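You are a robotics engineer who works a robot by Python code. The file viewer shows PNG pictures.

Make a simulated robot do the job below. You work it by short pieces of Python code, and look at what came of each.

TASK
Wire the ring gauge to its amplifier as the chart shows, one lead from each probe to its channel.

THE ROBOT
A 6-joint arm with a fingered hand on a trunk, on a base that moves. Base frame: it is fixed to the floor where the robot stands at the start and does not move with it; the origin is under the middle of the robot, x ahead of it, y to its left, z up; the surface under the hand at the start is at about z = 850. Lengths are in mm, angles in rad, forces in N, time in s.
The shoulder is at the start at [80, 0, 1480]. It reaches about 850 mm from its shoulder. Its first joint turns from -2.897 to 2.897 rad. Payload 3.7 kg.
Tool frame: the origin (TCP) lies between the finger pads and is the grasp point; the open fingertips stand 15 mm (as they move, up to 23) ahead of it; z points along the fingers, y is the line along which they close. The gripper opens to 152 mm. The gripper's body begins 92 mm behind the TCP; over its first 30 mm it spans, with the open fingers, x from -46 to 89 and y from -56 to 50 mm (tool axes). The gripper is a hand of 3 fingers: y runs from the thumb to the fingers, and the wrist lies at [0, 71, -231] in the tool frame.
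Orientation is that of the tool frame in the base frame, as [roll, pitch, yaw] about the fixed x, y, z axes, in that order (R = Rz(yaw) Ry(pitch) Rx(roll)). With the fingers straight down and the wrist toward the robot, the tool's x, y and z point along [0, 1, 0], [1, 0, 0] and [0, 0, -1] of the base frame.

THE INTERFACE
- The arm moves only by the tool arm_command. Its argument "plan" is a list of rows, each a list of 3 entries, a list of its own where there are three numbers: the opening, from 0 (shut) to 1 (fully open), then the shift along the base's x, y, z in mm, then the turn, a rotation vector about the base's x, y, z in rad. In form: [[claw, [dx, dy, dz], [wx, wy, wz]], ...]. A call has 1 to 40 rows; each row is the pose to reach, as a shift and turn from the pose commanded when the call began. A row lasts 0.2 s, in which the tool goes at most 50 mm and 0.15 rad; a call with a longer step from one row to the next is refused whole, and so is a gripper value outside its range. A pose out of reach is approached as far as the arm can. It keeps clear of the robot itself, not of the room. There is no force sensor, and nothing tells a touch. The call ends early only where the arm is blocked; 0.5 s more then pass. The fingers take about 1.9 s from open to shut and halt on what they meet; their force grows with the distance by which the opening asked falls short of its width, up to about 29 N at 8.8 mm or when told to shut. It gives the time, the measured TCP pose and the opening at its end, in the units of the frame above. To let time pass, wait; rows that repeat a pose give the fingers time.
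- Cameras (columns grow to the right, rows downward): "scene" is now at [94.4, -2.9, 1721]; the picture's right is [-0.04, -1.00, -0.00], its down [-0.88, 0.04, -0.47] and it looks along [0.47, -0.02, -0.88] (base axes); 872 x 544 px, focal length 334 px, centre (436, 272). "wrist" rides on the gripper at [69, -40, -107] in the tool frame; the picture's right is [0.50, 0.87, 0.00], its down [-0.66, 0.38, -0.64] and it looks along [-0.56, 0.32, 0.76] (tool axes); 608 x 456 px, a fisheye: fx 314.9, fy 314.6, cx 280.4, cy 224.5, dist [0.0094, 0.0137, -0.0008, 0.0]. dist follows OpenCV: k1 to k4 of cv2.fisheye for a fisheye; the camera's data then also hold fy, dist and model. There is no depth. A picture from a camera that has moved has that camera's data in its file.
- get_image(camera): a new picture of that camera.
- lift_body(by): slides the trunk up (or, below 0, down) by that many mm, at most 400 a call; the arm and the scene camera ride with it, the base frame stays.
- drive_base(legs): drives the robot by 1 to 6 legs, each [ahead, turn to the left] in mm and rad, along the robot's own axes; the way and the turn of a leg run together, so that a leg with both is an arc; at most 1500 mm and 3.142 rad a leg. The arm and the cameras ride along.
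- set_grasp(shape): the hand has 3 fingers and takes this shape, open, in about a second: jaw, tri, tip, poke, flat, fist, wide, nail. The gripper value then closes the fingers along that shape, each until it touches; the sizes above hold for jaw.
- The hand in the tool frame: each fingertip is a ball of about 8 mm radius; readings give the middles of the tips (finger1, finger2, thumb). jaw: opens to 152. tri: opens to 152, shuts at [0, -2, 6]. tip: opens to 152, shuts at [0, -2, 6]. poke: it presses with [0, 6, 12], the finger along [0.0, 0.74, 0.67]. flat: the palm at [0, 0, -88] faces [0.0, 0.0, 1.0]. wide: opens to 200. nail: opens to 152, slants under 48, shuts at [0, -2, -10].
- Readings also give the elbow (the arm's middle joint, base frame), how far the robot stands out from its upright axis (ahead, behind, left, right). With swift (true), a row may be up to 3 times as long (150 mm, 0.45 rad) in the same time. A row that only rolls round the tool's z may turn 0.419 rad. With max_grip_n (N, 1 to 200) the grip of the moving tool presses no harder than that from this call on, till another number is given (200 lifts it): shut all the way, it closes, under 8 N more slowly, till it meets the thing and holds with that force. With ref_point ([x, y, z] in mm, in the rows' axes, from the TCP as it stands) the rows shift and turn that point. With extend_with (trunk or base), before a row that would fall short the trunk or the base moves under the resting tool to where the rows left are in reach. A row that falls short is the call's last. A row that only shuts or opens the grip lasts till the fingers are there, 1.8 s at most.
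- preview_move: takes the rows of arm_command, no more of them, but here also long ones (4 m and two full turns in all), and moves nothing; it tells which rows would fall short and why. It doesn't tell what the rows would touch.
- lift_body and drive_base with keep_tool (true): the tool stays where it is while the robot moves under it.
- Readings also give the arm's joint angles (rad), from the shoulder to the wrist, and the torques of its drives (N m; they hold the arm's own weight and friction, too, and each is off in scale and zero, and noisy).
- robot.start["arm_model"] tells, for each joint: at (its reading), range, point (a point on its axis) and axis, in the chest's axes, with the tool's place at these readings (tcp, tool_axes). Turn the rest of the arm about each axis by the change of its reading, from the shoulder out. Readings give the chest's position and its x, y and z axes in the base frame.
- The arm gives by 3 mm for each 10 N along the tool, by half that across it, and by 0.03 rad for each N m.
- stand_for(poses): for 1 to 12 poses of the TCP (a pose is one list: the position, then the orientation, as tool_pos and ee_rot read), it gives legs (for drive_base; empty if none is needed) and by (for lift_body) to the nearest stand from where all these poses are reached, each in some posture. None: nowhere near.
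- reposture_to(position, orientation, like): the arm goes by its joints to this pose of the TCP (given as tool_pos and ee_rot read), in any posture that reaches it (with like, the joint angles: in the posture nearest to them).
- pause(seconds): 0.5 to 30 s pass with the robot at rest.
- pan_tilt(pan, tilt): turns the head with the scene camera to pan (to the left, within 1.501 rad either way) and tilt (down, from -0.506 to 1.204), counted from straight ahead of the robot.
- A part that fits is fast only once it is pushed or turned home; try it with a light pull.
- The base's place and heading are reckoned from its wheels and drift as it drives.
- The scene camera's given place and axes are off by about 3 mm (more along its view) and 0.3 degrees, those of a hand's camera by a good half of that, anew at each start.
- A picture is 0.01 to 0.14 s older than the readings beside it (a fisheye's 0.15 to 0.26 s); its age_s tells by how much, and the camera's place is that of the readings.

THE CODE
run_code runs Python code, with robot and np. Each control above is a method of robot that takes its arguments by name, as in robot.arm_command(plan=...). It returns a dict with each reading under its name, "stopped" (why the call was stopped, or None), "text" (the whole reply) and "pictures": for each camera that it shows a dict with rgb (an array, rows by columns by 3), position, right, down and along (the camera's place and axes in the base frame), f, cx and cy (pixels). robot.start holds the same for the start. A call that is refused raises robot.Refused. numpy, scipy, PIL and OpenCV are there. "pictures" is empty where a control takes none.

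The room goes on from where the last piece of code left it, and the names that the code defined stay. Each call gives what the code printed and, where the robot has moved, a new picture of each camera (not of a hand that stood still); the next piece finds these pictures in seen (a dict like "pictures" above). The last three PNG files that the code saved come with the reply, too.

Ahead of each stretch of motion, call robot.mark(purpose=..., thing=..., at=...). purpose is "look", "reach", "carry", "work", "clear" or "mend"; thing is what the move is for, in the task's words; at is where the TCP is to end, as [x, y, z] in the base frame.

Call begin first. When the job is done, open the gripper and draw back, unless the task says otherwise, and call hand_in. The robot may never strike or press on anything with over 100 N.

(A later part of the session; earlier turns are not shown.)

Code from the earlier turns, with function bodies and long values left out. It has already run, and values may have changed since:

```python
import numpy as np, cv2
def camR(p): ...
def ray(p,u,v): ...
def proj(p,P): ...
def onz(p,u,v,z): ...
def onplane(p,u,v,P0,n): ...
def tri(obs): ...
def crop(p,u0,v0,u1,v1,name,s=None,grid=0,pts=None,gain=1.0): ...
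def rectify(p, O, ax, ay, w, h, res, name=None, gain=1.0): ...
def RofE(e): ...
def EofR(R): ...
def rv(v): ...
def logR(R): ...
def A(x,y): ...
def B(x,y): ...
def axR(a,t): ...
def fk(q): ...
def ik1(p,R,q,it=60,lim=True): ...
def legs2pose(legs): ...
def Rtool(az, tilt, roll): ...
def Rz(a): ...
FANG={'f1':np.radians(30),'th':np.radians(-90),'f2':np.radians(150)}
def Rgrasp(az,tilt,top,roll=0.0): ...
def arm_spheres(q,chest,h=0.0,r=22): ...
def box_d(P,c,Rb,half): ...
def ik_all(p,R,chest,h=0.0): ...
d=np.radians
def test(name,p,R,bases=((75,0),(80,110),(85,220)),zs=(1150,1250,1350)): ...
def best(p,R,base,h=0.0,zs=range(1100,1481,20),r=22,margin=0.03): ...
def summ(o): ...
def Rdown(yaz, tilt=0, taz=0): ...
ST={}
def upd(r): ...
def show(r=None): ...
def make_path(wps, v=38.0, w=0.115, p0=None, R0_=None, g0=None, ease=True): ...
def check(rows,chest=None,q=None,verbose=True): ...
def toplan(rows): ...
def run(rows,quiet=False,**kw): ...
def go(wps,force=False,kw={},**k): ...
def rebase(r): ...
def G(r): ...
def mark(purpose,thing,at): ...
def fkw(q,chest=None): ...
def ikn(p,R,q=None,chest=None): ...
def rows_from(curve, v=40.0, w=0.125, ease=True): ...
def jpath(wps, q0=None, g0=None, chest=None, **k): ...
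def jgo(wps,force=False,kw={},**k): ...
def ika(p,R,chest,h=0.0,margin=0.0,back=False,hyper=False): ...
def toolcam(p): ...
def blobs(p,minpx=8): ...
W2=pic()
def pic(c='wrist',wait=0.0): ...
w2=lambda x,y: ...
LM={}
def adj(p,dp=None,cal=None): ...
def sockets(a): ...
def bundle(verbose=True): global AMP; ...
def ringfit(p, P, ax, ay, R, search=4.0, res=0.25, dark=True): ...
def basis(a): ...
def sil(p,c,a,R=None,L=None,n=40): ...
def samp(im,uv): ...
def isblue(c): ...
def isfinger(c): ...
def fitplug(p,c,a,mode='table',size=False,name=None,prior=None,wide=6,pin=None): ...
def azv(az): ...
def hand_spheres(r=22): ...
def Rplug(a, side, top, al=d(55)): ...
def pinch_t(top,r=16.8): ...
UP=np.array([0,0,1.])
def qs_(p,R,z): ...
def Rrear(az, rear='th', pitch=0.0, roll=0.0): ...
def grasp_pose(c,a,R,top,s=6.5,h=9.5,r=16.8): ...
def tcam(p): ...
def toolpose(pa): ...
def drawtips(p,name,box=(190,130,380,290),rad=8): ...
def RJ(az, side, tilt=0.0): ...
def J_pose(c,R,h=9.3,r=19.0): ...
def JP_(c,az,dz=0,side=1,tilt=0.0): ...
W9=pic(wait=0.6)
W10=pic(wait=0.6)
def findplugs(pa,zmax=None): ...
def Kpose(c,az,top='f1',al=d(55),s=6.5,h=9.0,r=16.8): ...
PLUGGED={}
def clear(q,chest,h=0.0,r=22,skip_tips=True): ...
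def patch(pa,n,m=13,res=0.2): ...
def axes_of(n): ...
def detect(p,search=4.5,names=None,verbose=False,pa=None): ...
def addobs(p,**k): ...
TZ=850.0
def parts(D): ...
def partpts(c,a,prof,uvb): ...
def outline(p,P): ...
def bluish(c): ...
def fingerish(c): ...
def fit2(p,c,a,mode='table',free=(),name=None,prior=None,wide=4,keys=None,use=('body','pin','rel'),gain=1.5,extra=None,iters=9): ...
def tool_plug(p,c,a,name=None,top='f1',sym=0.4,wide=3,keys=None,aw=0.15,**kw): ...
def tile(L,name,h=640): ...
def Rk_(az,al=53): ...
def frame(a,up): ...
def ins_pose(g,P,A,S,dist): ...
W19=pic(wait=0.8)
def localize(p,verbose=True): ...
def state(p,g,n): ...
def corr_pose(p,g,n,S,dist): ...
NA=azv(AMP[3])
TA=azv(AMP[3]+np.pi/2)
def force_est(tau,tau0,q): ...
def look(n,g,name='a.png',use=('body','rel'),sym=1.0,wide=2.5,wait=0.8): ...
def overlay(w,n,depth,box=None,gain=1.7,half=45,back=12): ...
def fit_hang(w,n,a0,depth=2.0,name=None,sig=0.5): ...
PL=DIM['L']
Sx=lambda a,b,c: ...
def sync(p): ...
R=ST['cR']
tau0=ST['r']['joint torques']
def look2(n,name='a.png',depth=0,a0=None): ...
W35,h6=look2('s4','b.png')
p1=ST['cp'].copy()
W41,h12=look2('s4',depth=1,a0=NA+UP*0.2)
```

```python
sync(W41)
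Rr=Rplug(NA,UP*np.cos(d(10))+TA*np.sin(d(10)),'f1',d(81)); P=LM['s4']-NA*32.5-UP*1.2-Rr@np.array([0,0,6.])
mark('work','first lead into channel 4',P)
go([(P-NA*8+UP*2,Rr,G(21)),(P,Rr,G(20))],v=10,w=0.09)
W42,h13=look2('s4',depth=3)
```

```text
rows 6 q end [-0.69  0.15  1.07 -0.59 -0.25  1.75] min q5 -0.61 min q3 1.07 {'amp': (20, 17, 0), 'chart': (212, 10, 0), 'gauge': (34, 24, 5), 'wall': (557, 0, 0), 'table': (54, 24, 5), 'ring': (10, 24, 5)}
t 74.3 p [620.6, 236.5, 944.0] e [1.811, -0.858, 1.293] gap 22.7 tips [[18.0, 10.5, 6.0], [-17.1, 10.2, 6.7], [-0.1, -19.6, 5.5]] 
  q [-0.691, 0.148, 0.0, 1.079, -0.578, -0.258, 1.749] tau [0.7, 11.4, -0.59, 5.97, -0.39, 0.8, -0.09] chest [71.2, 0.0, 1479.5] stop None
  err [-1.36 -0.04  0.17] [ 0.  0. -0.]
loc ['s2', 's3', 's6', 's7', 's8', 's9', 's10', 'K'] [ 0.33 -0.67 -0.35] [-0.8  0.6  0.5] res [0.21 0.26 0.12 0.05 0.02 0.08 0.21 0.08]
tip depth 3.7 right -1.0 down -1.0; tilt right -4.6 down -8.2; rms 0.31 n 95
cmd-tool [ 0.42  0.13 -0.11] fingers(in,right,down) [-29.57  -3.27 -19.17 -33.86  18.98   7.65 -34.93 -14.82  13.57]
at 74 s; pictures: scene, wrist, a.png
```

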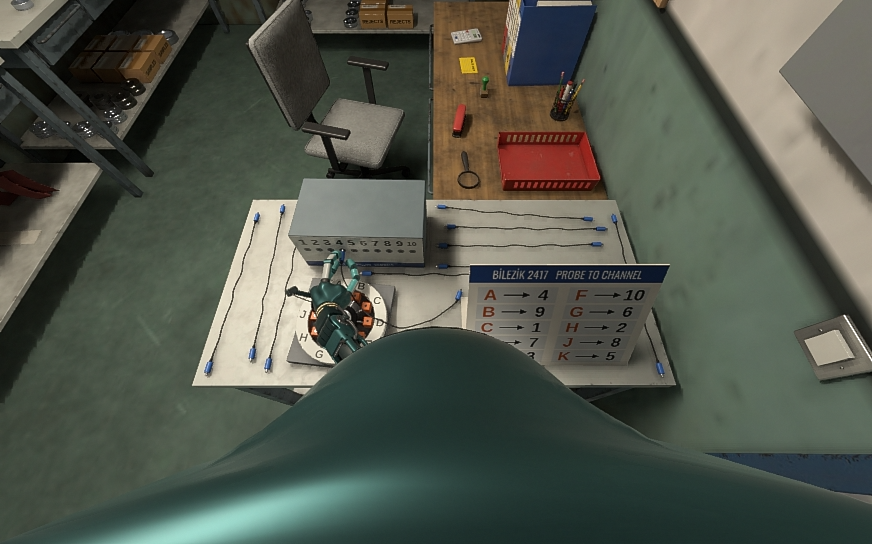

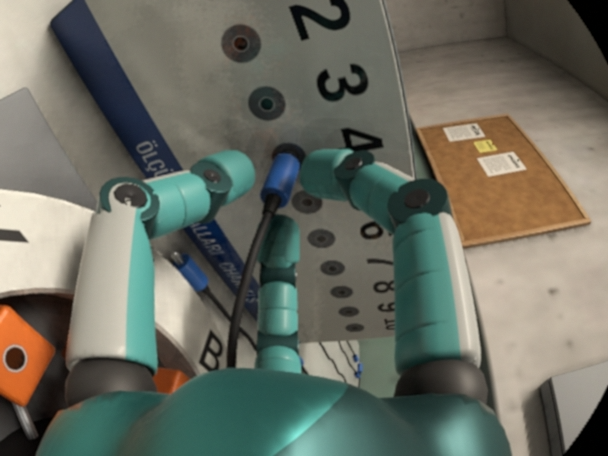

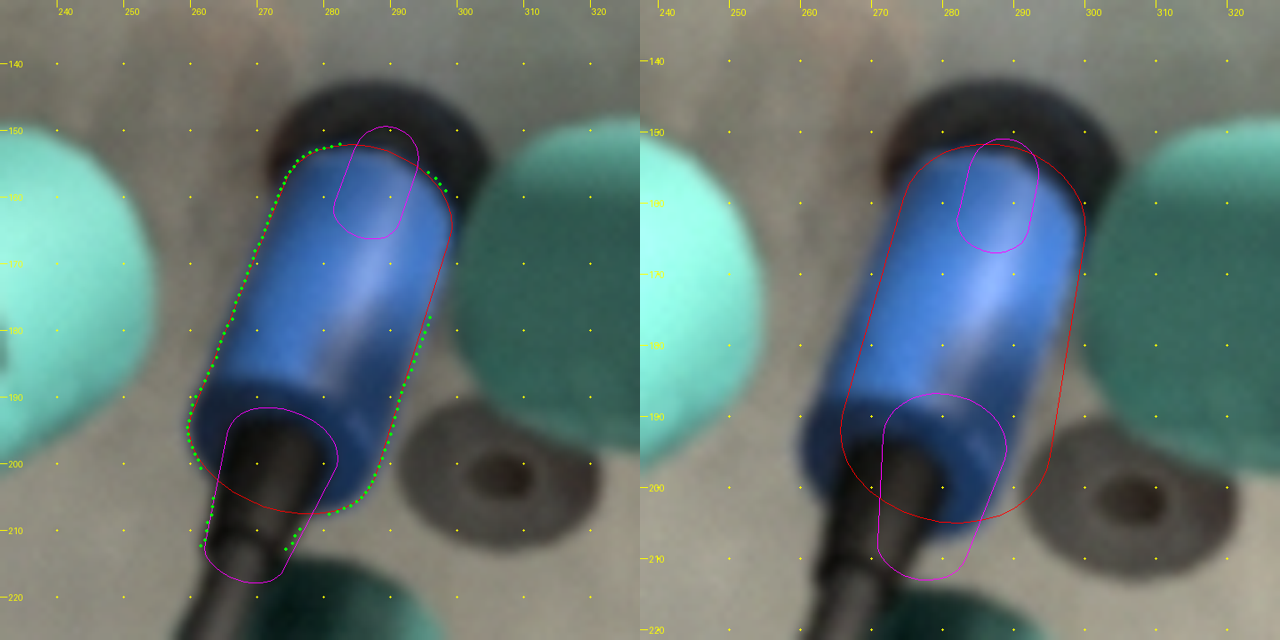

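```python
p1=ST['cp'].copy(); R=ST['cR']
run([(p1+NA*0.5,R,G(16.5)),(p1+NA*1+UP*0.6,R,G(12))],max_grip_n=12); tau0=ST['r']['joint torques']
W43,h14=look2('s4','b.png',depth=3)
p1=ST['cp'].copy()
run([(p1+NA*2,R,G(8)),(p1+NA*5,R,G(8)),(p1+NA*8,R,G(8)),(p1+NA*11,R,G(8))],max_grip_n=29); print(force_est(ST['r']['joint torques'],tau0,ST['q']))
W44,h15=look2('s4',depth=4)
```

```text
t 75.6 p [623.5, 236.2, 943.7] e [1.811, -0.858, 1.293] gap 14.5 tips [[10.0, 5.7, 5.4], [-11.7, 6.5, 5.4], [-0.9, -12.5, 5.3]] 
  q [-0.689, 0.15, 0.0, 1.075, -0.574, -0.257, 1.745] tau [0.5, 11.58, -0.68, 5.64, -0.5, 0.99, -0.1] chest [71.1, 0.1, 1479.5] stop None
  err [ 0.54 -0.28 -0.73] [ 0.  0. -0.]
loc ['s2', 's3', 's6', 's7', 's8', 's9', 's10'] [-0.09 -0.02 -0.01] [0.4 0.  0.1] res [0.15 0.31 0.1  0.04 0.05 0.05 0.08]
tip depth 8.0 right -0.6 down -0.5; tilt right -11.3 down -11.1; rms 0.24 n 34
cmd-tool [ 0.91 -0.07  0.64] fingers(in,right,down) [-31.16  -2.03 -10.02 -34.16  12.47   5.87 -34.18  -9.03   9.78]
t 77.4 p [623.8, 236.5, 943.1] e [1.821, -0.855, 1.288] gap 13.5 tips [[9.1, 4.9, 4.5], [-10.8, 5.8, 5.6], [0.2, -11.7, 4.6]] 
  q [-0.679, 0.164, 0.0, 1.052, -0.541, -0.25, 1.71] tau [4.21, 18.22, -0.68, 9.56, -1.36, 1.34, -0.35] chest [67.4, -0.0, 1478.5] stop None
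  err [-10.13   0.71  -1.33] [ 0.    0.01 -0.  ]
[11.2  -2.98  4.76]
loc ['s2', 's3', 's6', 's7', 's8', 's9', 's10'] [-1.17  0.63 -0.47] [-1.8  1.  -0.1] res [0.13 0.23 0.14 0.03 0.05 0.2  0.2 ]
tip depth 6.1 right -0.2 down -0.3; tilt right -2.9 down -8.2; rms 0.18 n 29
cmd-tool [10.74 -0.74  2.15] fingers(in,right,down) [-31.04  -2.19  -7.42 -32.74  11.31   7.17 -33.58  -9.19   9.88]
at 77 s; pictures: scene, wrist, b.png, a.png
```

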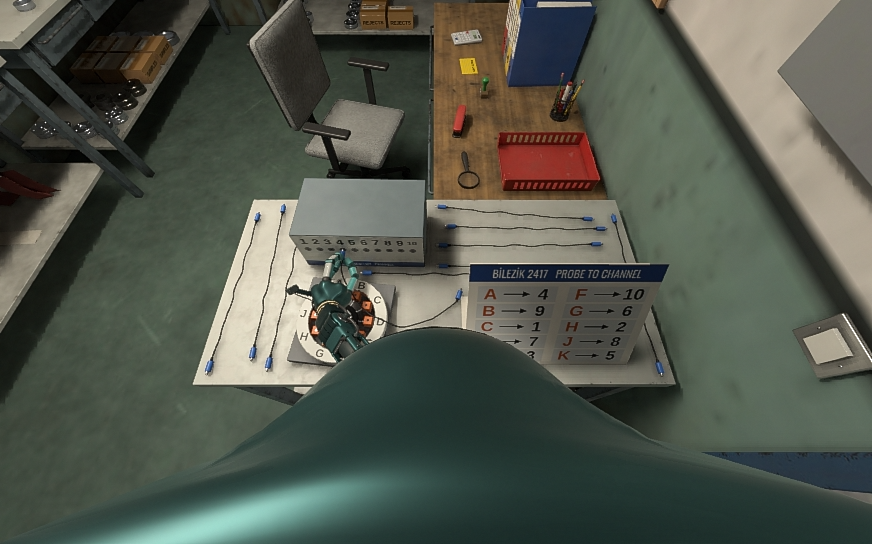

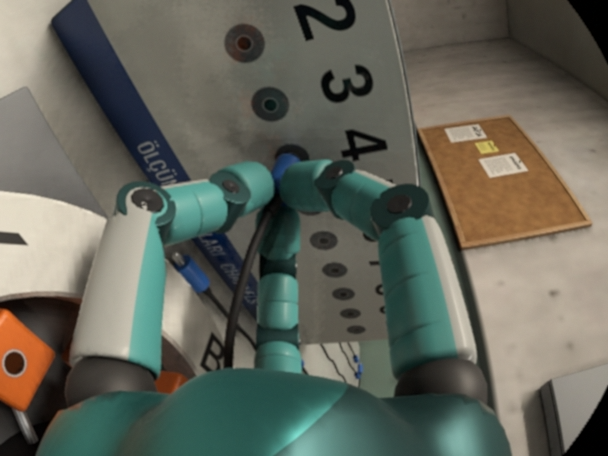

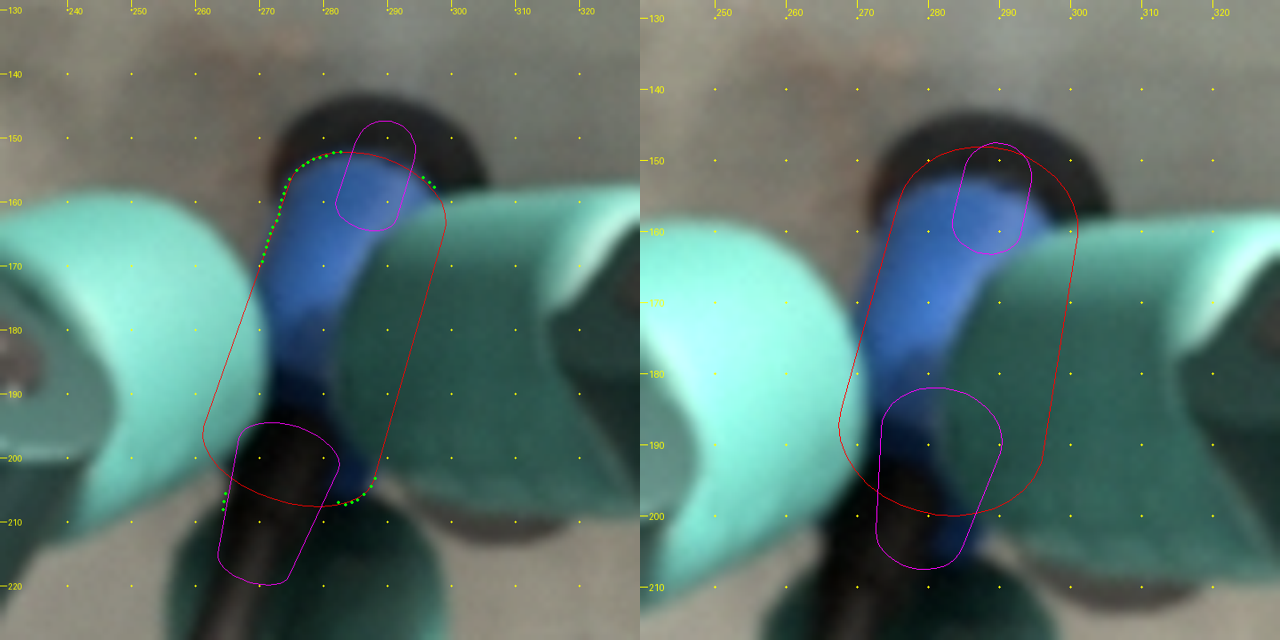

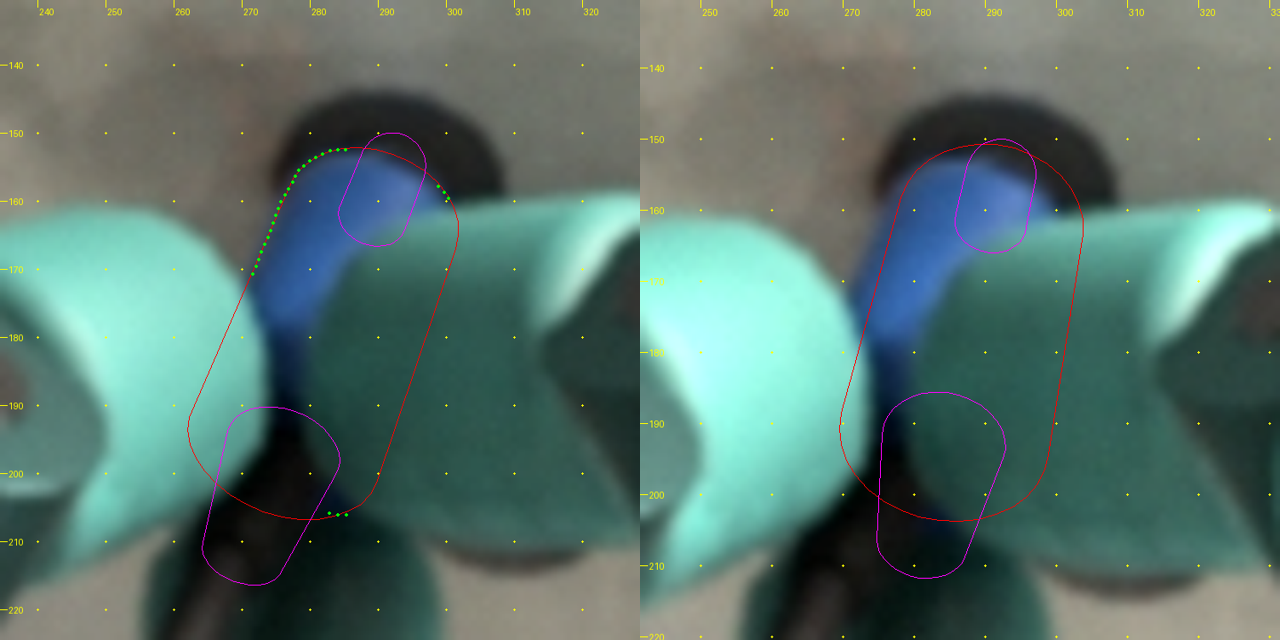

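```python
p1=ST['cp'].copy()
run([(p1+NA*2+UP*2,R,G(8)),(p1+NA*4.5+UP*3.6,R,G(8)),(p1+NA*7+UP*4.3,R,G(8)),(p1+NA*9.5+UP*4.8,R,G(8))]); print(force_est(ST['r']['joint torques'],tau0,ST['q']))
W45,h16=look2('s4',depth=4)
```

```text
!! clock: 78.7
tool_pos: [631.7, 237.4, 946.1]
ee_rot: [1.821, -0.854, 1.29]
finger_gap: 15.5
shape: jaw
fingertips: [[9.1, 4.9, 4.5], [-11.5, 6.0, 4.7], [-0.2, -13.1, 4.2]]
joint angles: [-0.663, 0.176, 0.0, 1.054, -0.456, -0.255, 1.618]
joint torques: [6.43, 20.52, -0.6, 9.29, -1.24, 1.37, -0.37]
elbow: [225.7, 56.1, 1146.5]
joints allow a turn about the tool's z of: [0.175, -1.571]
trunk travel left (down, up): [-839.0, 1.0]
robot x, y, heading: [69.3, 0.7, -0.002]
stands out: [577.0, 268.0, 352.0, 304.0]
chest position: [65.6, 0.0, 1479.4]
chest axes: [[1.0, -0.0006, 0.004], [0.0006, 1.0, -0.0005], [-0.004, 0.0005, 1.0]]
head pan, tilt: [-0.042, 1.079]
[22.17 -1.81 -0.07]
loc ['s2', 's3', 's6', 's7', 's8', 's9', 's10'] [-0.26 -1.38  0.22] [-2.  -0.1 -0.7] res [0.09 0.32 0.12 0.04 0.04 0.07 0.18]
tip depth 13.3 right -0.6 down -0.0; tilt right -8.8 down -4.2; rms 0.44 n 27
cmd-tool [ 1.51  1.07 -0.41] fingers(in,right,down) [-24.04  -2.43 -11.64 -26.73  11.65   3.2  -27.18 -10.25   6.79]
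at 79 s; pictures: scene, wrist, a.png
```

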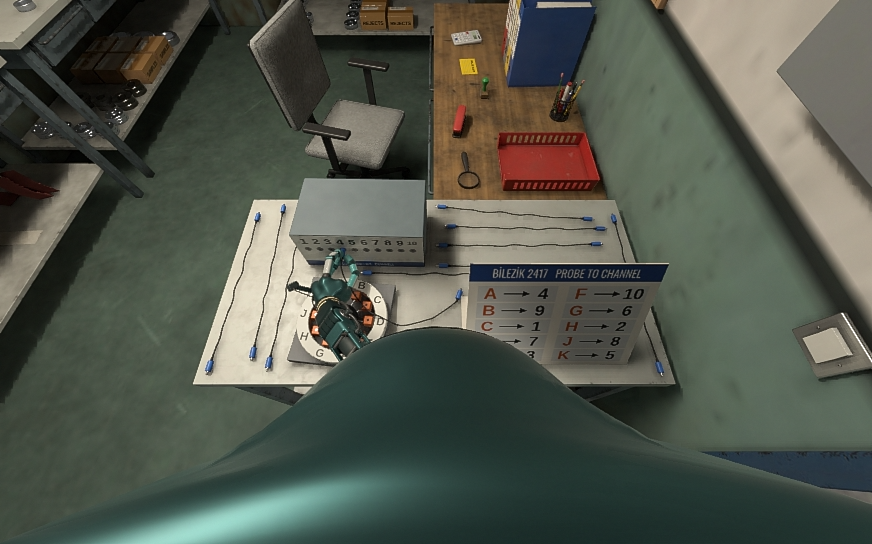

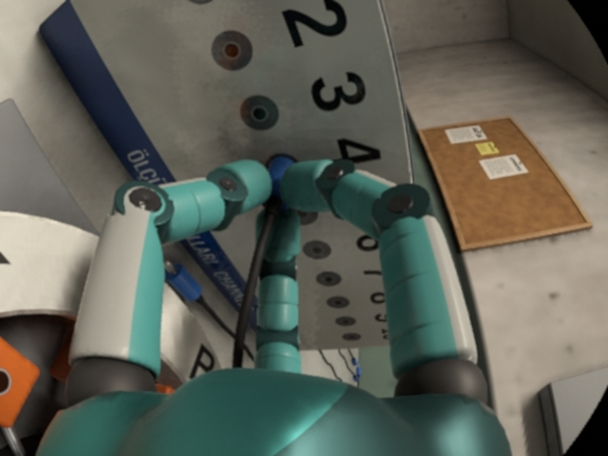

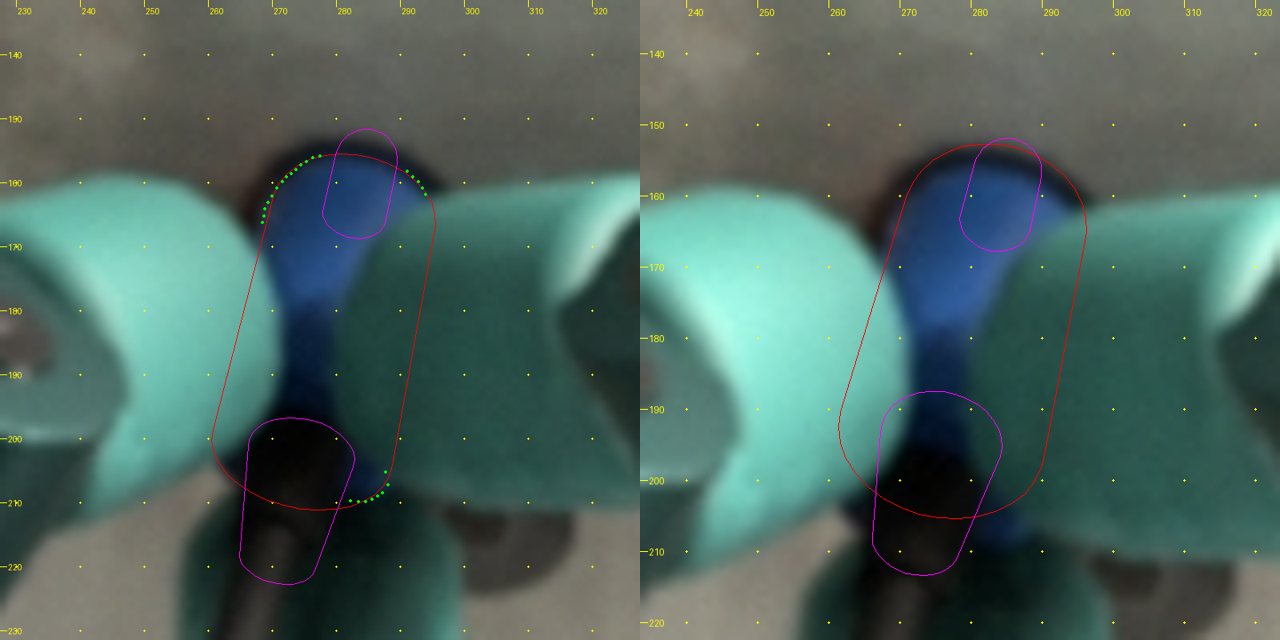

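```python
def run(rows,quiet=False,**kw):
    for i in range(0,len(rows),40):
        ch=rows[i:i+40]
        r=upd(robot.arm_command(plan=toplan(ch),**kw))
        ST['cp'],ST['cR'],ST['cg']=ch[-1]
        e=ST['p']-ST['cp']; er=logR(ST['R']@ST['cR'].T)
        if r['stopped'] or np.linalg.norm(e)>25 or 'short' in r['text']:
            print('!!',r['text']); return r
    if not quiet: show(r); print('  err',e,np.round(er,4))
    return r
p1=ST['cp'].copy(); R=ST['cR']
mark('clear','first lead',p1-NA*40+UP*40)
run([(p1-NA*6,R,G(8)),(p1-NA*12,R,G(12)),(p1-NA*14,R,G(19)),(p1-NA*20+UP*3,R,G(23))],quiet=True)
Rr=Rplug(NA,UP,'f1',d(55))
go([(p1-NA*32+UP*32,Rr,G(23))],v=15,w=0.1)
W46,h17=look2('s4',depth=9.4)
```

```text
rows 6 q end [-0.6   0.11  1.58  0.21 -0.92  1.35] min q5 -0.92 min q3 1.21 {'amp': (33, 17, 0), 'chart': (218, 10, 5), 'gauge': (44, 24, 0), 'wall': (557, 0, 0), 'table': (64, 24, 0), 'ring': (20, 24, 0)}
t 81.8 p [612.2, 238.0, 981.4] e [2.512, -0.793, 0.731] gap 29.7 tips [[19.5, 11.0, 5.6], [-19.6, 11.2, 6.0], [0.1, -22.1, 6.0]] 
  q [-0.581, 0.131, 0.0, 1.562, 0.222, -0.923, 1.328] tau [0.65, 11.82, -0.52, 6.11, -0.17, 0.87, -0.06] chest [71.2, 0.2, 1479.7] stop None
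  err [12.44 -1.4   3.3 ] [-0.   -0.01 -0.  ]
loc ['s2', 's3', 's6', 's7', 's8', 's9', 's10', 'B', 'K'] [ 0.42 -0.75  0.27] [-1.5 -3.8 -2.7] res [0.11 0.14 0.24 0.07 0.06 0.16 0.28 0.13 0.12]
tip depth 9.3 right 0.1 down -0.2; tilt right 1.2 down 4.0; rms 0.36 n 79
cmd-tool [-11.35   1.43  -3.97] fingers(in,right,down) [-32.07  -1.09 -53.27 -50.89  18.6  -25.22 -50.52 -20.09 -25.5 ]
at 82 s; pictures: scene, wrist, a.png
```

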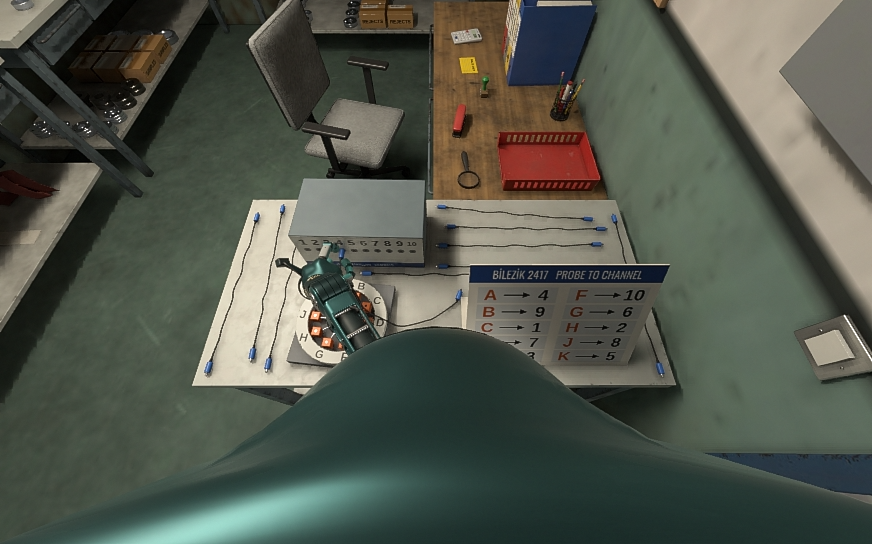

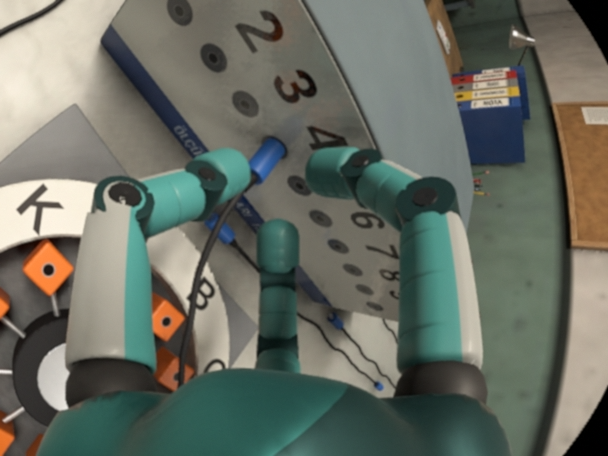

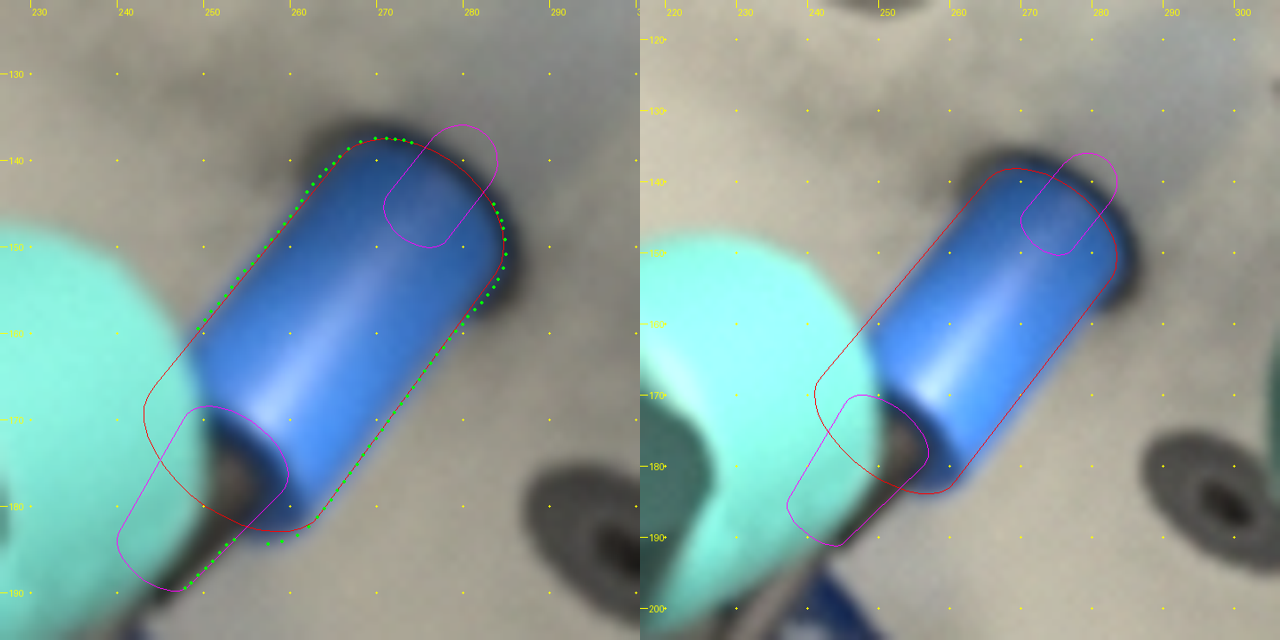

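```python
sync(W46); PLUGGED['s4']=(LM['s4'].copy(),-NA.copy())
S6=pic('scene'); Sa=adj(S6)
crop(S6,400,260,500,340,'a.png',grid=10,gain=1.2)
for o in blobs(S6): 
    if o[1]<120 and 280<o[0][1]<330: print(o,onz(Sa,*o[0],856.5))
print(onz(Sa,460.5,296.5,852),onz(Sa,461.5,327,852))
for w in (W2,W9,W10):
    print(w['id'],[onz(adj(w),*q,851) for q in {'W2':[w2(264,113),w2(293,0),w2(78,44)],'W9':[w2(53,290),w2(62,10)],'W10':[w2(98,253),w2(120,10)]}[w['id']]])
crop(W2,0,0,200,90,'b.png',gain=0.9);
```

```text
(array([459.04, 294.88]), np.int32(24)) [553.12 -84.35 856.5 ]
[549.91 -88.54 852.  ] [459.63 -84.22 852.  ]
W2 [array([547.5 , -88.19, 851.  ]), array([493.69, -85.96, 851.  ]), array([ 544.31, -189.11,  851.  ])]
W9 [array([549.09, -89.63, 851.  ]), array([474.99, -85.73, 851.  ])]
W10 [array([547.84, -88.16, 851.  ]), array([476.53, -84.  , 851.  ])]
at 82 s; pictures: a.png, b.png
```

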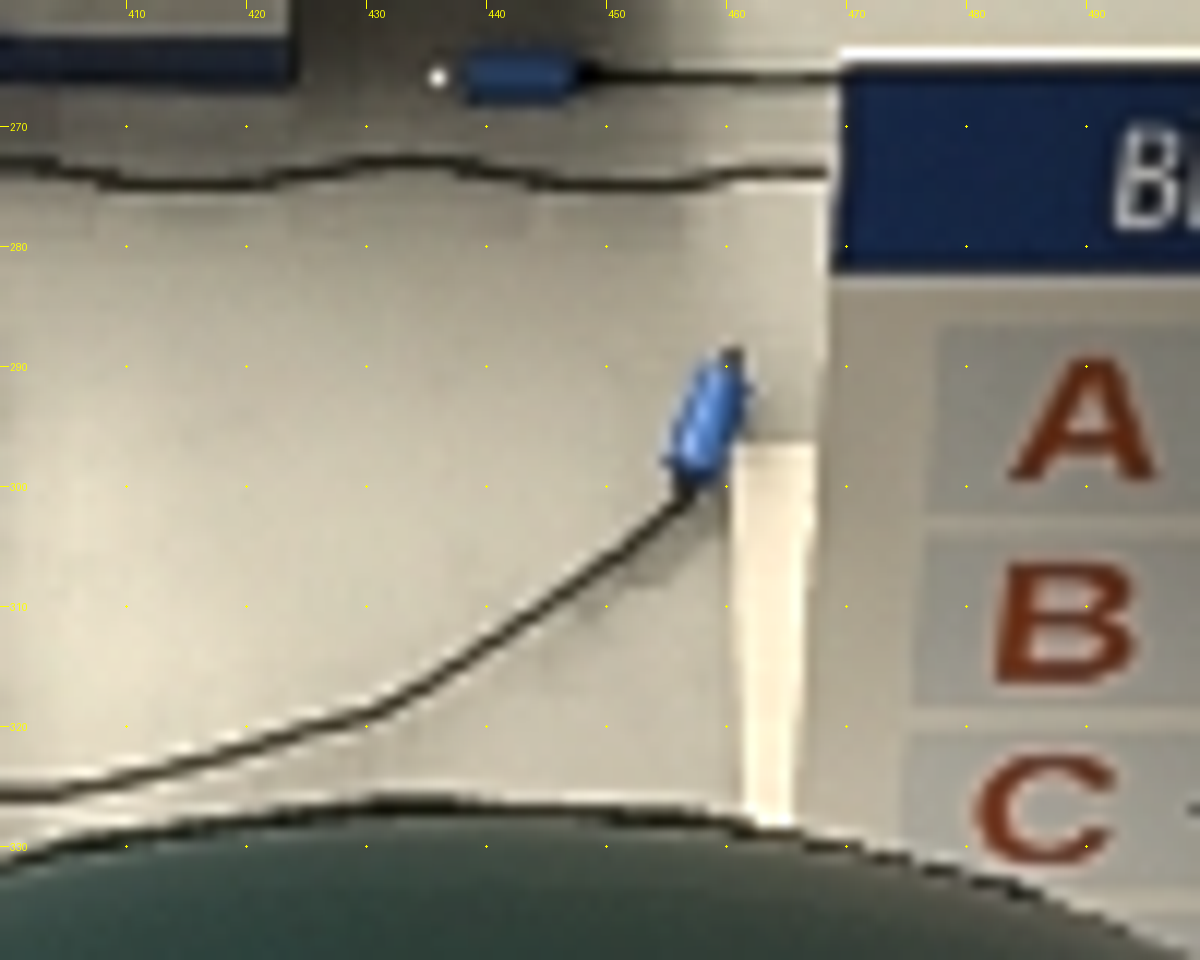

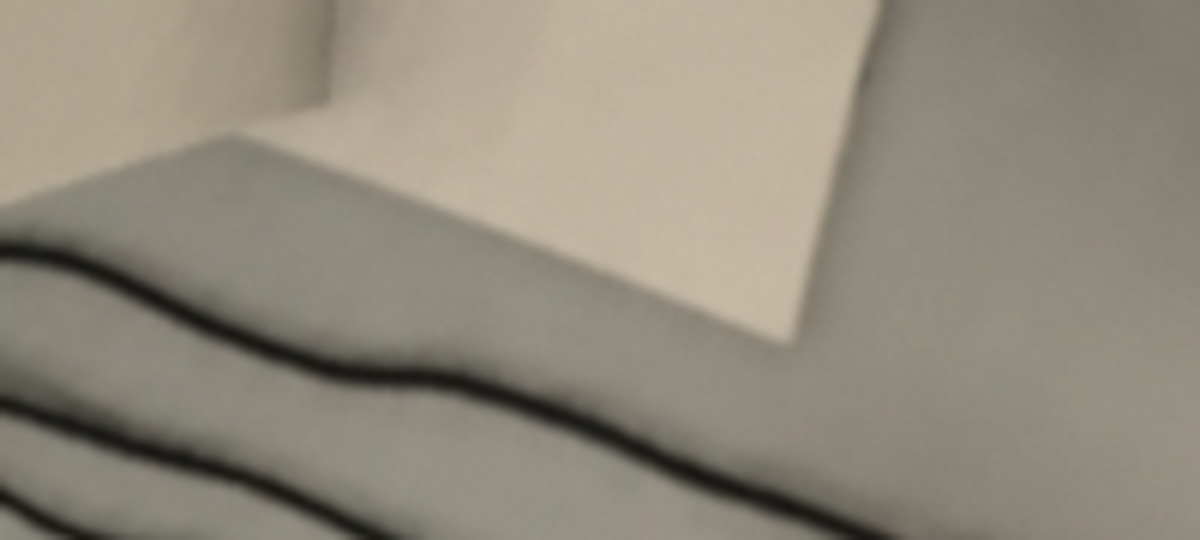

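```python
print(fit2(Sa,[553,-83,856.7],azv(d(-20)),use=('body',),wide=2))
for w in (W46,W41,W35,W19):
    for o in findplugs(adj(w)):
        if abs(o[0][0]-553)<30 and abs(o[0][1]+83)<30: print(w['id'],o,fit2(adj(w),o[0],azv(d(-20)),use=('body',),wide=2))
for top in('f1','th'):
  for az in(-20,-30,-40):
    for ro in(0,-10,-20):
        R=Rgrasp(d(az),d(52),top,d(ro)); P=np.array([547,-81,861.])-R@pinch_t(top)
        print(top,az,ro,np.round(R[1,2],2),[(q,{k:v for k,v in clear(q,ST['chest'],ST['h'],22).items() if v[0]<30}) for q in ika(P,R,ST['chest'],ST['h'])])
```

```text
{'c': array([553.26, -82.34, 856.7 ]), 'a': array([ 0.93, -0.36,  0.  ]), 'n': 12, 'rms': 0.28, 'az': -20.988424561192264}
W19 (array([551.2 , -83.32, 856.6 ]), np.int32(119), array([324.76, 360.19])) {'c': array([550.42, -84.48, 856.6 ]), 'a': array([ 0.88, -0.47,  0.  ]), 'n': 41, 'rms': 0.58, 'az': -28.107531413347413}
f1 -20 0 -0.27 [(array([ 0.35, -0.12,  1.45,  0.74, -0.98,  0.44]), {'chart': (-13, 16), 'table': (13, 24)})]
f1 -20 -10 -0.37 [(array([ 0.22, -0.12,  1.49,  0.48, -0.91,  0.64]), {'chart': (6, 16), 'table': (5, 24)}), (array([ 0.22, -0.12,  1.49, -2.66,  0.91, -2.5 ]), {'chart': (6, 16), 'table': (5, 24)})]
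f1 -20 -20 -0.47 [(array([ 0.09, -0.11,  1.48,  0.21, -0.9 ,  0.85]), {'chart': (26, 33), 'table': (-4, 24)})]
f1 -30 0 -0.39 [(array([ 0.23, -0.14,  1.47,  0.63, -0.79,  0.73]), {'chart': (7, 16), 'table': (13, 24)}), (array([ 0.23, -0.14,  1.47, -2.51,  0.79, -2.41]), {'chart': (7, 16), 'table': (13, 24)})]
f1 -30 -10 -0.49 [(array([ 0.1 , -0.12,  1.48,  0.32, -0.8 ,  0.99]), {'chart': (26, 16), 'table': (5, 24)}), (array([ 0.1 , -0.12,  1.48, -2.83,  0.8 , -2.15]), {'chart': (26, 16), 'table': (5, 24)})]
f1 -30 -20 -0.58 [(array([-0.01, -0.07,  1.45,  0.04, -0.86,  1.2 ]), {'table': (-4, 24)})]
f1 -40 0 -0.51 [(array([ 0.1 , -0.13,  1.46,  0.41, -0.64,  1.12]), {'chart': (27, 16), 'table': (13, 24)}), (array([ 0.1 , -0.13,  1.46, -2.74,  0.64, -2.02]), {'chart': (27, 16), 'table': (13, 24)})]
f1 -40 -10 -0.59 [(array([-0.  , -0.08,  1.45,  0.1 , -0.74,  1.37]), {'table': (5, 24)})]
f1 -40 -20 -0.67 [(array([-0.09, -0.02,  1.39, -0.12, -0.87,  1.53]), {'table': (-4, 24)})]
th -20 0 -0.27 [(array([ 0.02, -0.13,  1.09, -2.63, -0.72, -0.41]), {'chart': (-7, 35), 'table': (13, 29)}), (array([ 0.02, -0.13,  1.09,  0.51,  0.72,  2.73]), {'chart': (-7, 35), 'table': (13, 29)})]
th -20 -10 -0.37 [(array([-0.06, -0.11,  1.06, -2.53, -0.76, -0.66]), {'chart': (-6, 35), 'table': (5, 29)}), (array([-0.06, -0.11,  1.06,  0.61,  0.76,  2.48]), {'chart': (-6, 35), 'table': (5, 29)})]
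th -20 -20 -0.47 [(array([-0.14, -0.07,  1.  , -2.46, -0.81, -0.88]), {'chart': (5, 35), 'table': (-4, 29)}), (array([-0.14, -0.07,  1.  ,  0.68,  0.81,  2.26]), {'chart': (5, 35), 'table': (-4, 29)})]
th -30 0 -0.39 [(array([-0.16, -0.07,  1.03, -2.22, -0.91, -0.71]), {'chart': (-11, 35), 'table': (13, 29)}), (array([-0.16, -0.07,  1.03,  0.92,  0.91,  2.43]), {'chart': (-11, 35), 'table': (13, 29)})]
th -30 -10 -0.49 [(array([-0.22, -0.04,  0.98, -2.18, -0.95, -0.91]), {'chart': (-2, 35), 'table': (5, 29)}), (array([-0.22, -0.04,  0.98,  0.97,  0.95,  2.24]), {'chart': (-2, 35), 'table': (5, 29)})]
th -30 -20 -0.58 [(array([-0.27,  0.01,  0.9 , -2.15, -1.  , -1.08]), {'chart': (17, 34), 'table': (-4, 29)})]
th -40 0 -0.51 [(array([-0.28,  0.02,  0.93, -1.98, -1.12, -0.84]), {'chart': (-7, 35), 'table': (13, 29)})]
th -40 -10 -0.59 [(array([-0.32,  0.07,  0.85, -1.96, -1.15, -1.  ]), {'chart': (9, 34), 'table': (5, 29)})]
th -40 -20 -0.67 [(array([-0.35,  0.14,  0.73, -1.96, -1.19, -1.14]), {'chart': (22, 34), 'table': (-4, 29)})]
at 82 s; pictures: none, as the robot has not moved
```

```python
def Kgeom(c,azp,azh=None,roll=0.0,al=d(53),s=8.0,h=8.0,r=22.0,top='f1'):
    azh=azp if azh is None else azh
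    R=Rgrasp(azh,al,top,roll); P=np.array(c,float)-azv(azp)*(PL/2-s)-azv(azh)*(0.5*(r-15)*np.cos(al)); P[2]=TZ+h
    return P-R@pinch_t(top,r),R
def snap(wait=0.8,loc=True):
    w=pic(wait=wait); w['id']='P%d'%w['id']
    if addobs(w) and loc: localize(w,False)
    return w
Pk,Rk=Kgeom([552,-83,856.7],d(-25),d(-32),d(-6))
pre=Pk-Rk[:,2]*36+UP*8
mark('reach','first lead, other plug',Pk)
jgo([([560,110,990],Rgrasp(d(-18),d(53),'f1',d(-3)),None),([520,-25,940],Rk,None),(pre,Rk,G(22))],v=36)
W47=snap(); tp,tR=sync(W47); print(tp-pre)
f=fit2(adj(W47),[552,-83,856.7],azv(d(-25)),name='a.png',wide=7); print(f)
```

```text
rows 11 q end [ 0.06 -0.23  1.67  0.31 -0.81  1.09] min q5 -1.07 min q3 1.62 {'amp': (31, 17, 0), 'chart': (31, 32, 10), 'gauge': (72, 23, 6), 'wall': (539, 29, 10), 'table': (36, 24, 10), 'ring': (51, 24, 6), 'plugs': (27, 22, 0)}
t 85.1 p [526.5, -64.3, 900.8] e [2.456, -0.688, 0.276] gap 29.0 tips [[19.5, 11.0, 5.6], [-19.6, 11.2, 6.0], [0.0, -22.1, 5.8]] 
  q [0.07, -0.222, 0.0, 1.676, 0.314, -0.824, 1.082] tau [0.89, 5.32, -0.73, 6.28, 0.02, 0.74, -0.08] chest [71.1, 0.0, 1479.7] stop None
  err [ 1.51 -1.7   0.93] [-0.  0.  0.]
[ 1.99 -1.35 -0.29]
{'c': array([551.21, -82.16, 856.7 ]), 'a': array([ 0.92, -0.38,  0.  ]), 'n': 85, 'rms': 0.19, 'az': -22.388307151159676}
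at 85 s; pictures: scene, wrist, a.png
```

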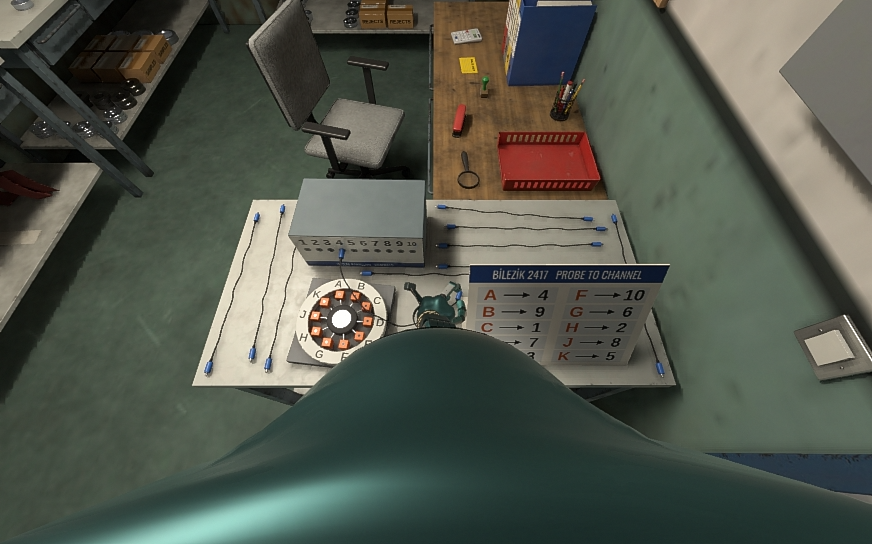

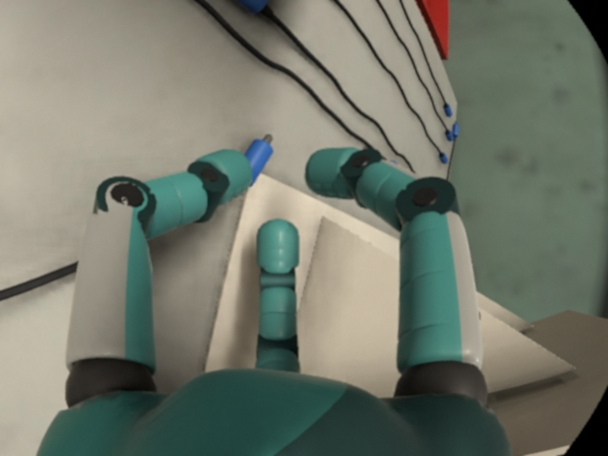

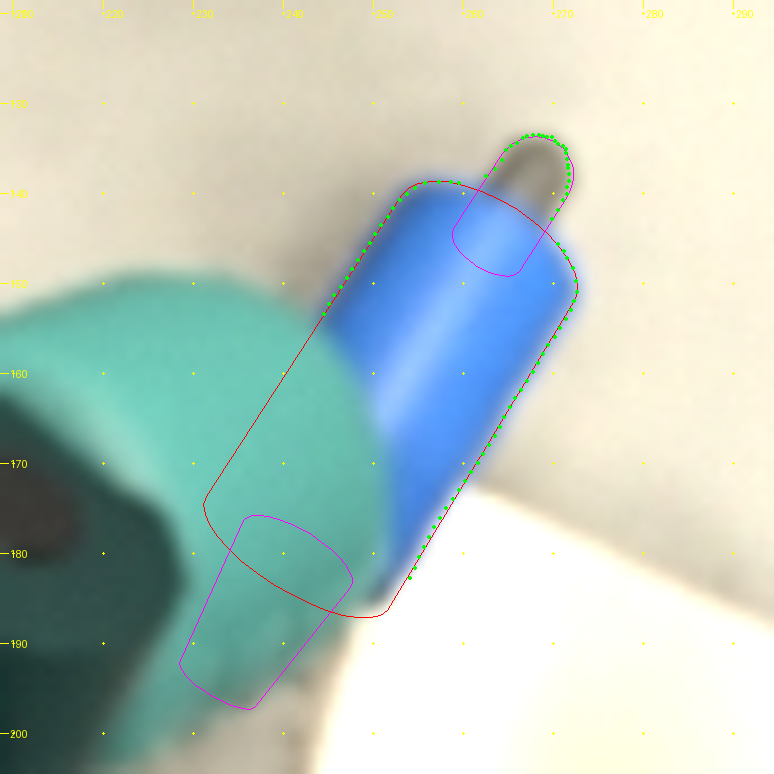

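```python
def Kgrab(f,azh=None,roll=0.0,al=d(53),s=8.0,h=8.0,press=3.0,force=12,lift=40,top='f1',liftdir=None):
    Pk,Rk=Kgeom(f['c'],d(f['az']),azh,roll,al,s,h,22.0,top)
    rows=make_path([(Pk-Rk[:,2]*6+UP*7,Rk,G(22)),(Pk,Rk,G(22))],v=16)
    check(rows)
    dz=0.5*np.sin(al)
    rows+=[(Pk-UP*dz*2.5,Rk,G(19.5)),(Pk-UP*(dz*5+press*0.5),Rk,G(17)),(Pk-UP*(dz*7+press-0.3),Rk,G(14))]
    run(rows,max_grip_n=force,quiet=True)
    return Pk,Rk
def lift_look(up=40,name='a.png',top='f1',al=50,back=0.0):
    p0=ST['cp'].copy(); R=ST['cR']; v=UP*up-np.r_[R[:2,2],0]*back
    run([(p0+v*s_,R,G(14)) for s_ in (0.18,0.45,0.78,1.0)])
    w=snap(); e=np.array([np.cos(FANG[top]),np.sin(FANG[top]),0]); a=e*np.cos(d(al))+UP*np.sin(d(al)); u=e*np.sin(d(al))-UP*np.cos(d(al))
    c=w['tips'][[i for i,k in enumerate(('f1','f2','th')) if k!=top]].mean(0)+a*4.5-u*3.5
    g=tool_plug(w,c,a,None,top=top,wide=5,sym=0.7); g=tool_plug(w,g['c'],g['a'],name,top=top,wide=2.5,sym=0.7)
    print('c',g['c'],'a',g['a'],'tip',g['tip'],'rms',g['rms'],g['n'],'alpha',g['alpha'],'fing',g['fingers'].ravel()); return w,g
Pk,Rk=Kgrab(f,d(-31),d(-6),h=9.5); show()
mark('carry','first lead to probe A',LM['A']+UP*25)
W48,g=lift_look(45,back=12)
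```

```text
rows 4 q end [ 0.13 -0.13  1.48  0.42 -0.75  0.92] min q5 -0.81 min q3 1.48 {'amp': (91, 34, 3), 'chart': (22, 16, 3), 'gauge': (101, 24, 0), 'wall': (523, 29, 3), 'table': (8, 24, 3), 'ring': (102, 32, 0), 'plugs': (208, 34, 0)}
t 87.0 p [546.5, -78.7, 867.9] e [2.467, -0.694, 0.276] gap 22.3 tips [[4.0, 2.3, -0.7], [-11.8, 6.7, 2.1], [0.1, -14.5, 2.5]] 
  q [0.133, -0.133, 0.0, 1.468, 0.422, -0.738, 0.925] tau [0.6, 5.86, -0.59, 4.7, 0.03, 0.27, 0.18] chest [70.5, 1.1, 1479.0] stop None
t 88.2 p [538.4, -71.8, 911.6] e [2.469, -0.688, 0.274] gap 17.4 tips [[3.0, 1.0, -2.3], [-11.9, 7.0, 3.9], [-0.4, -13.0, 4.5]] 
  q [0.113, -0.194, 0.0, 1.698, 0.349, -0.892, 1.037] tau [0.25, 6.75, -0.7, 6.06, -0.13, 0.82, 0.0] chest [70.9, -0.7, 1478.3] stop None
  err [-1.04  1.72  0.27] [ 0.01  0.   -0.01]
c [-5.8  -1.71 18.59] a [0.53 0.25 0.81] tip [ 6.01  3.94 36.48] rms 0.34 65 alpha 53.8 fing [-11.48   3.24  19.47 -12.88  -9.74   8.24 -11.37  13.26   7.08]
at 88 s; pictures: scene, wrist, a.png
```

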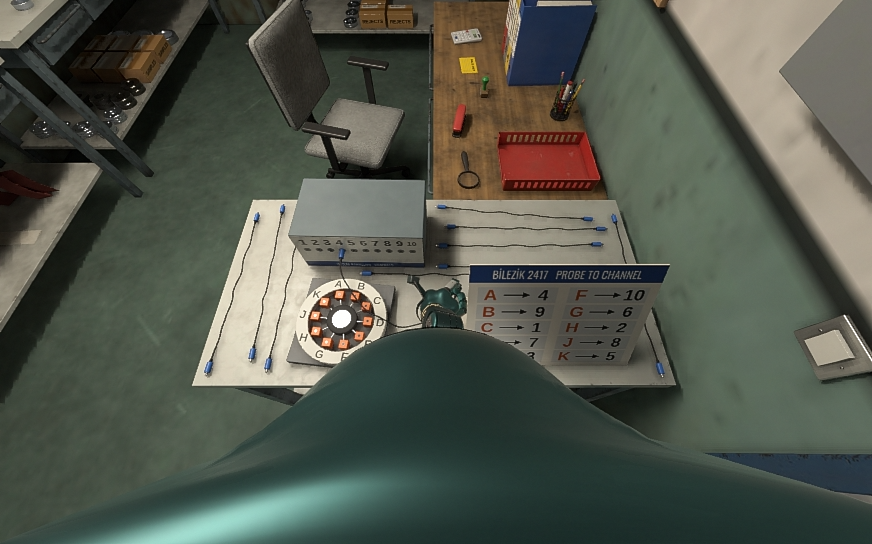

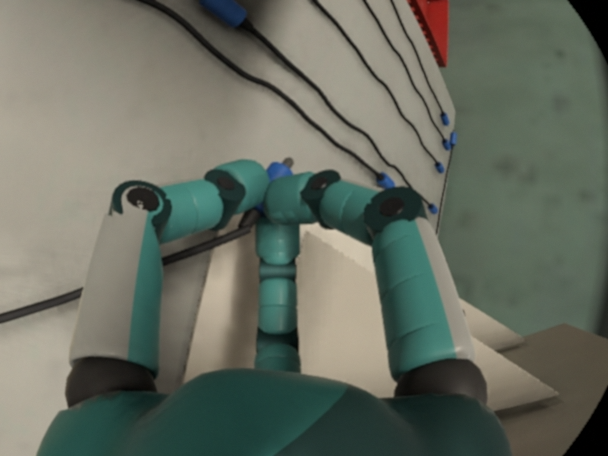

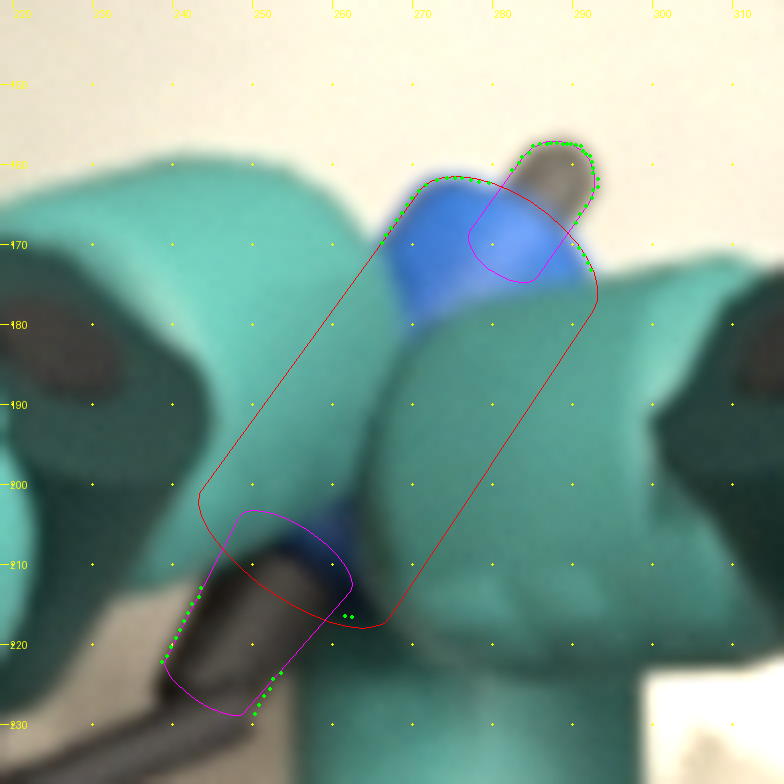

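```python
tp,tR=sync(W48)
Rk=Rgrasp(d(-32),d(53),'f1',0); Pd=np.array([532,-50,TZ+11.5])-Rk@W48['tips'][1:].mean(0)
mark('mend','first lead, other plug',Pd)
go([(Pd+UP*12,Rk,None),(Pd,Rk,None)],v=16,force=True,kw=dict(quiet=True))
run([(Pd+UP*1.5,Rk,G(21.5))],quiet=True)
W49=snap(); tp,tR=sync(W49)
f=fit2(adj(W49),tp+tR@g['c']*[1,1,0]+[0,0,856.7-tp[2]],azv(d(-30)),name='a.png',wide=7); print(f,tp)
print((W49['tips']@tR.T+tp-f['c'])@frame(f['a'],UP))
```

```text
rows 5 q end [ 0.07 -0.2   1.51  0.51 -0.66  0.95] min q5 -0.86 min q3 1.51 {'amp': (101, 34, 0), 'chart': (27, 32, 0), 'gauge': (83, 24, 3), 'wall': (538, 29, 0), 'table': (11, 24, 4), 'ring': (81, 32, 4), 'plugs': (199, 34, 4)}
{'c': array([538.33, -53.01, 856.7 ]), 'a': array([ 0.89, -0.46,  0.  ]), 'n': 68, 'rms': 0.21, 'az': -27.623807439478988} [530.77 -49.51 870.48]
[[ -7.37  -0.57  16.59]
 [-10.84 -14.64   4.14]
 [ -8.02  13.24   4.61]]
at 90 s; pictures: scene, wrist, a.png
```

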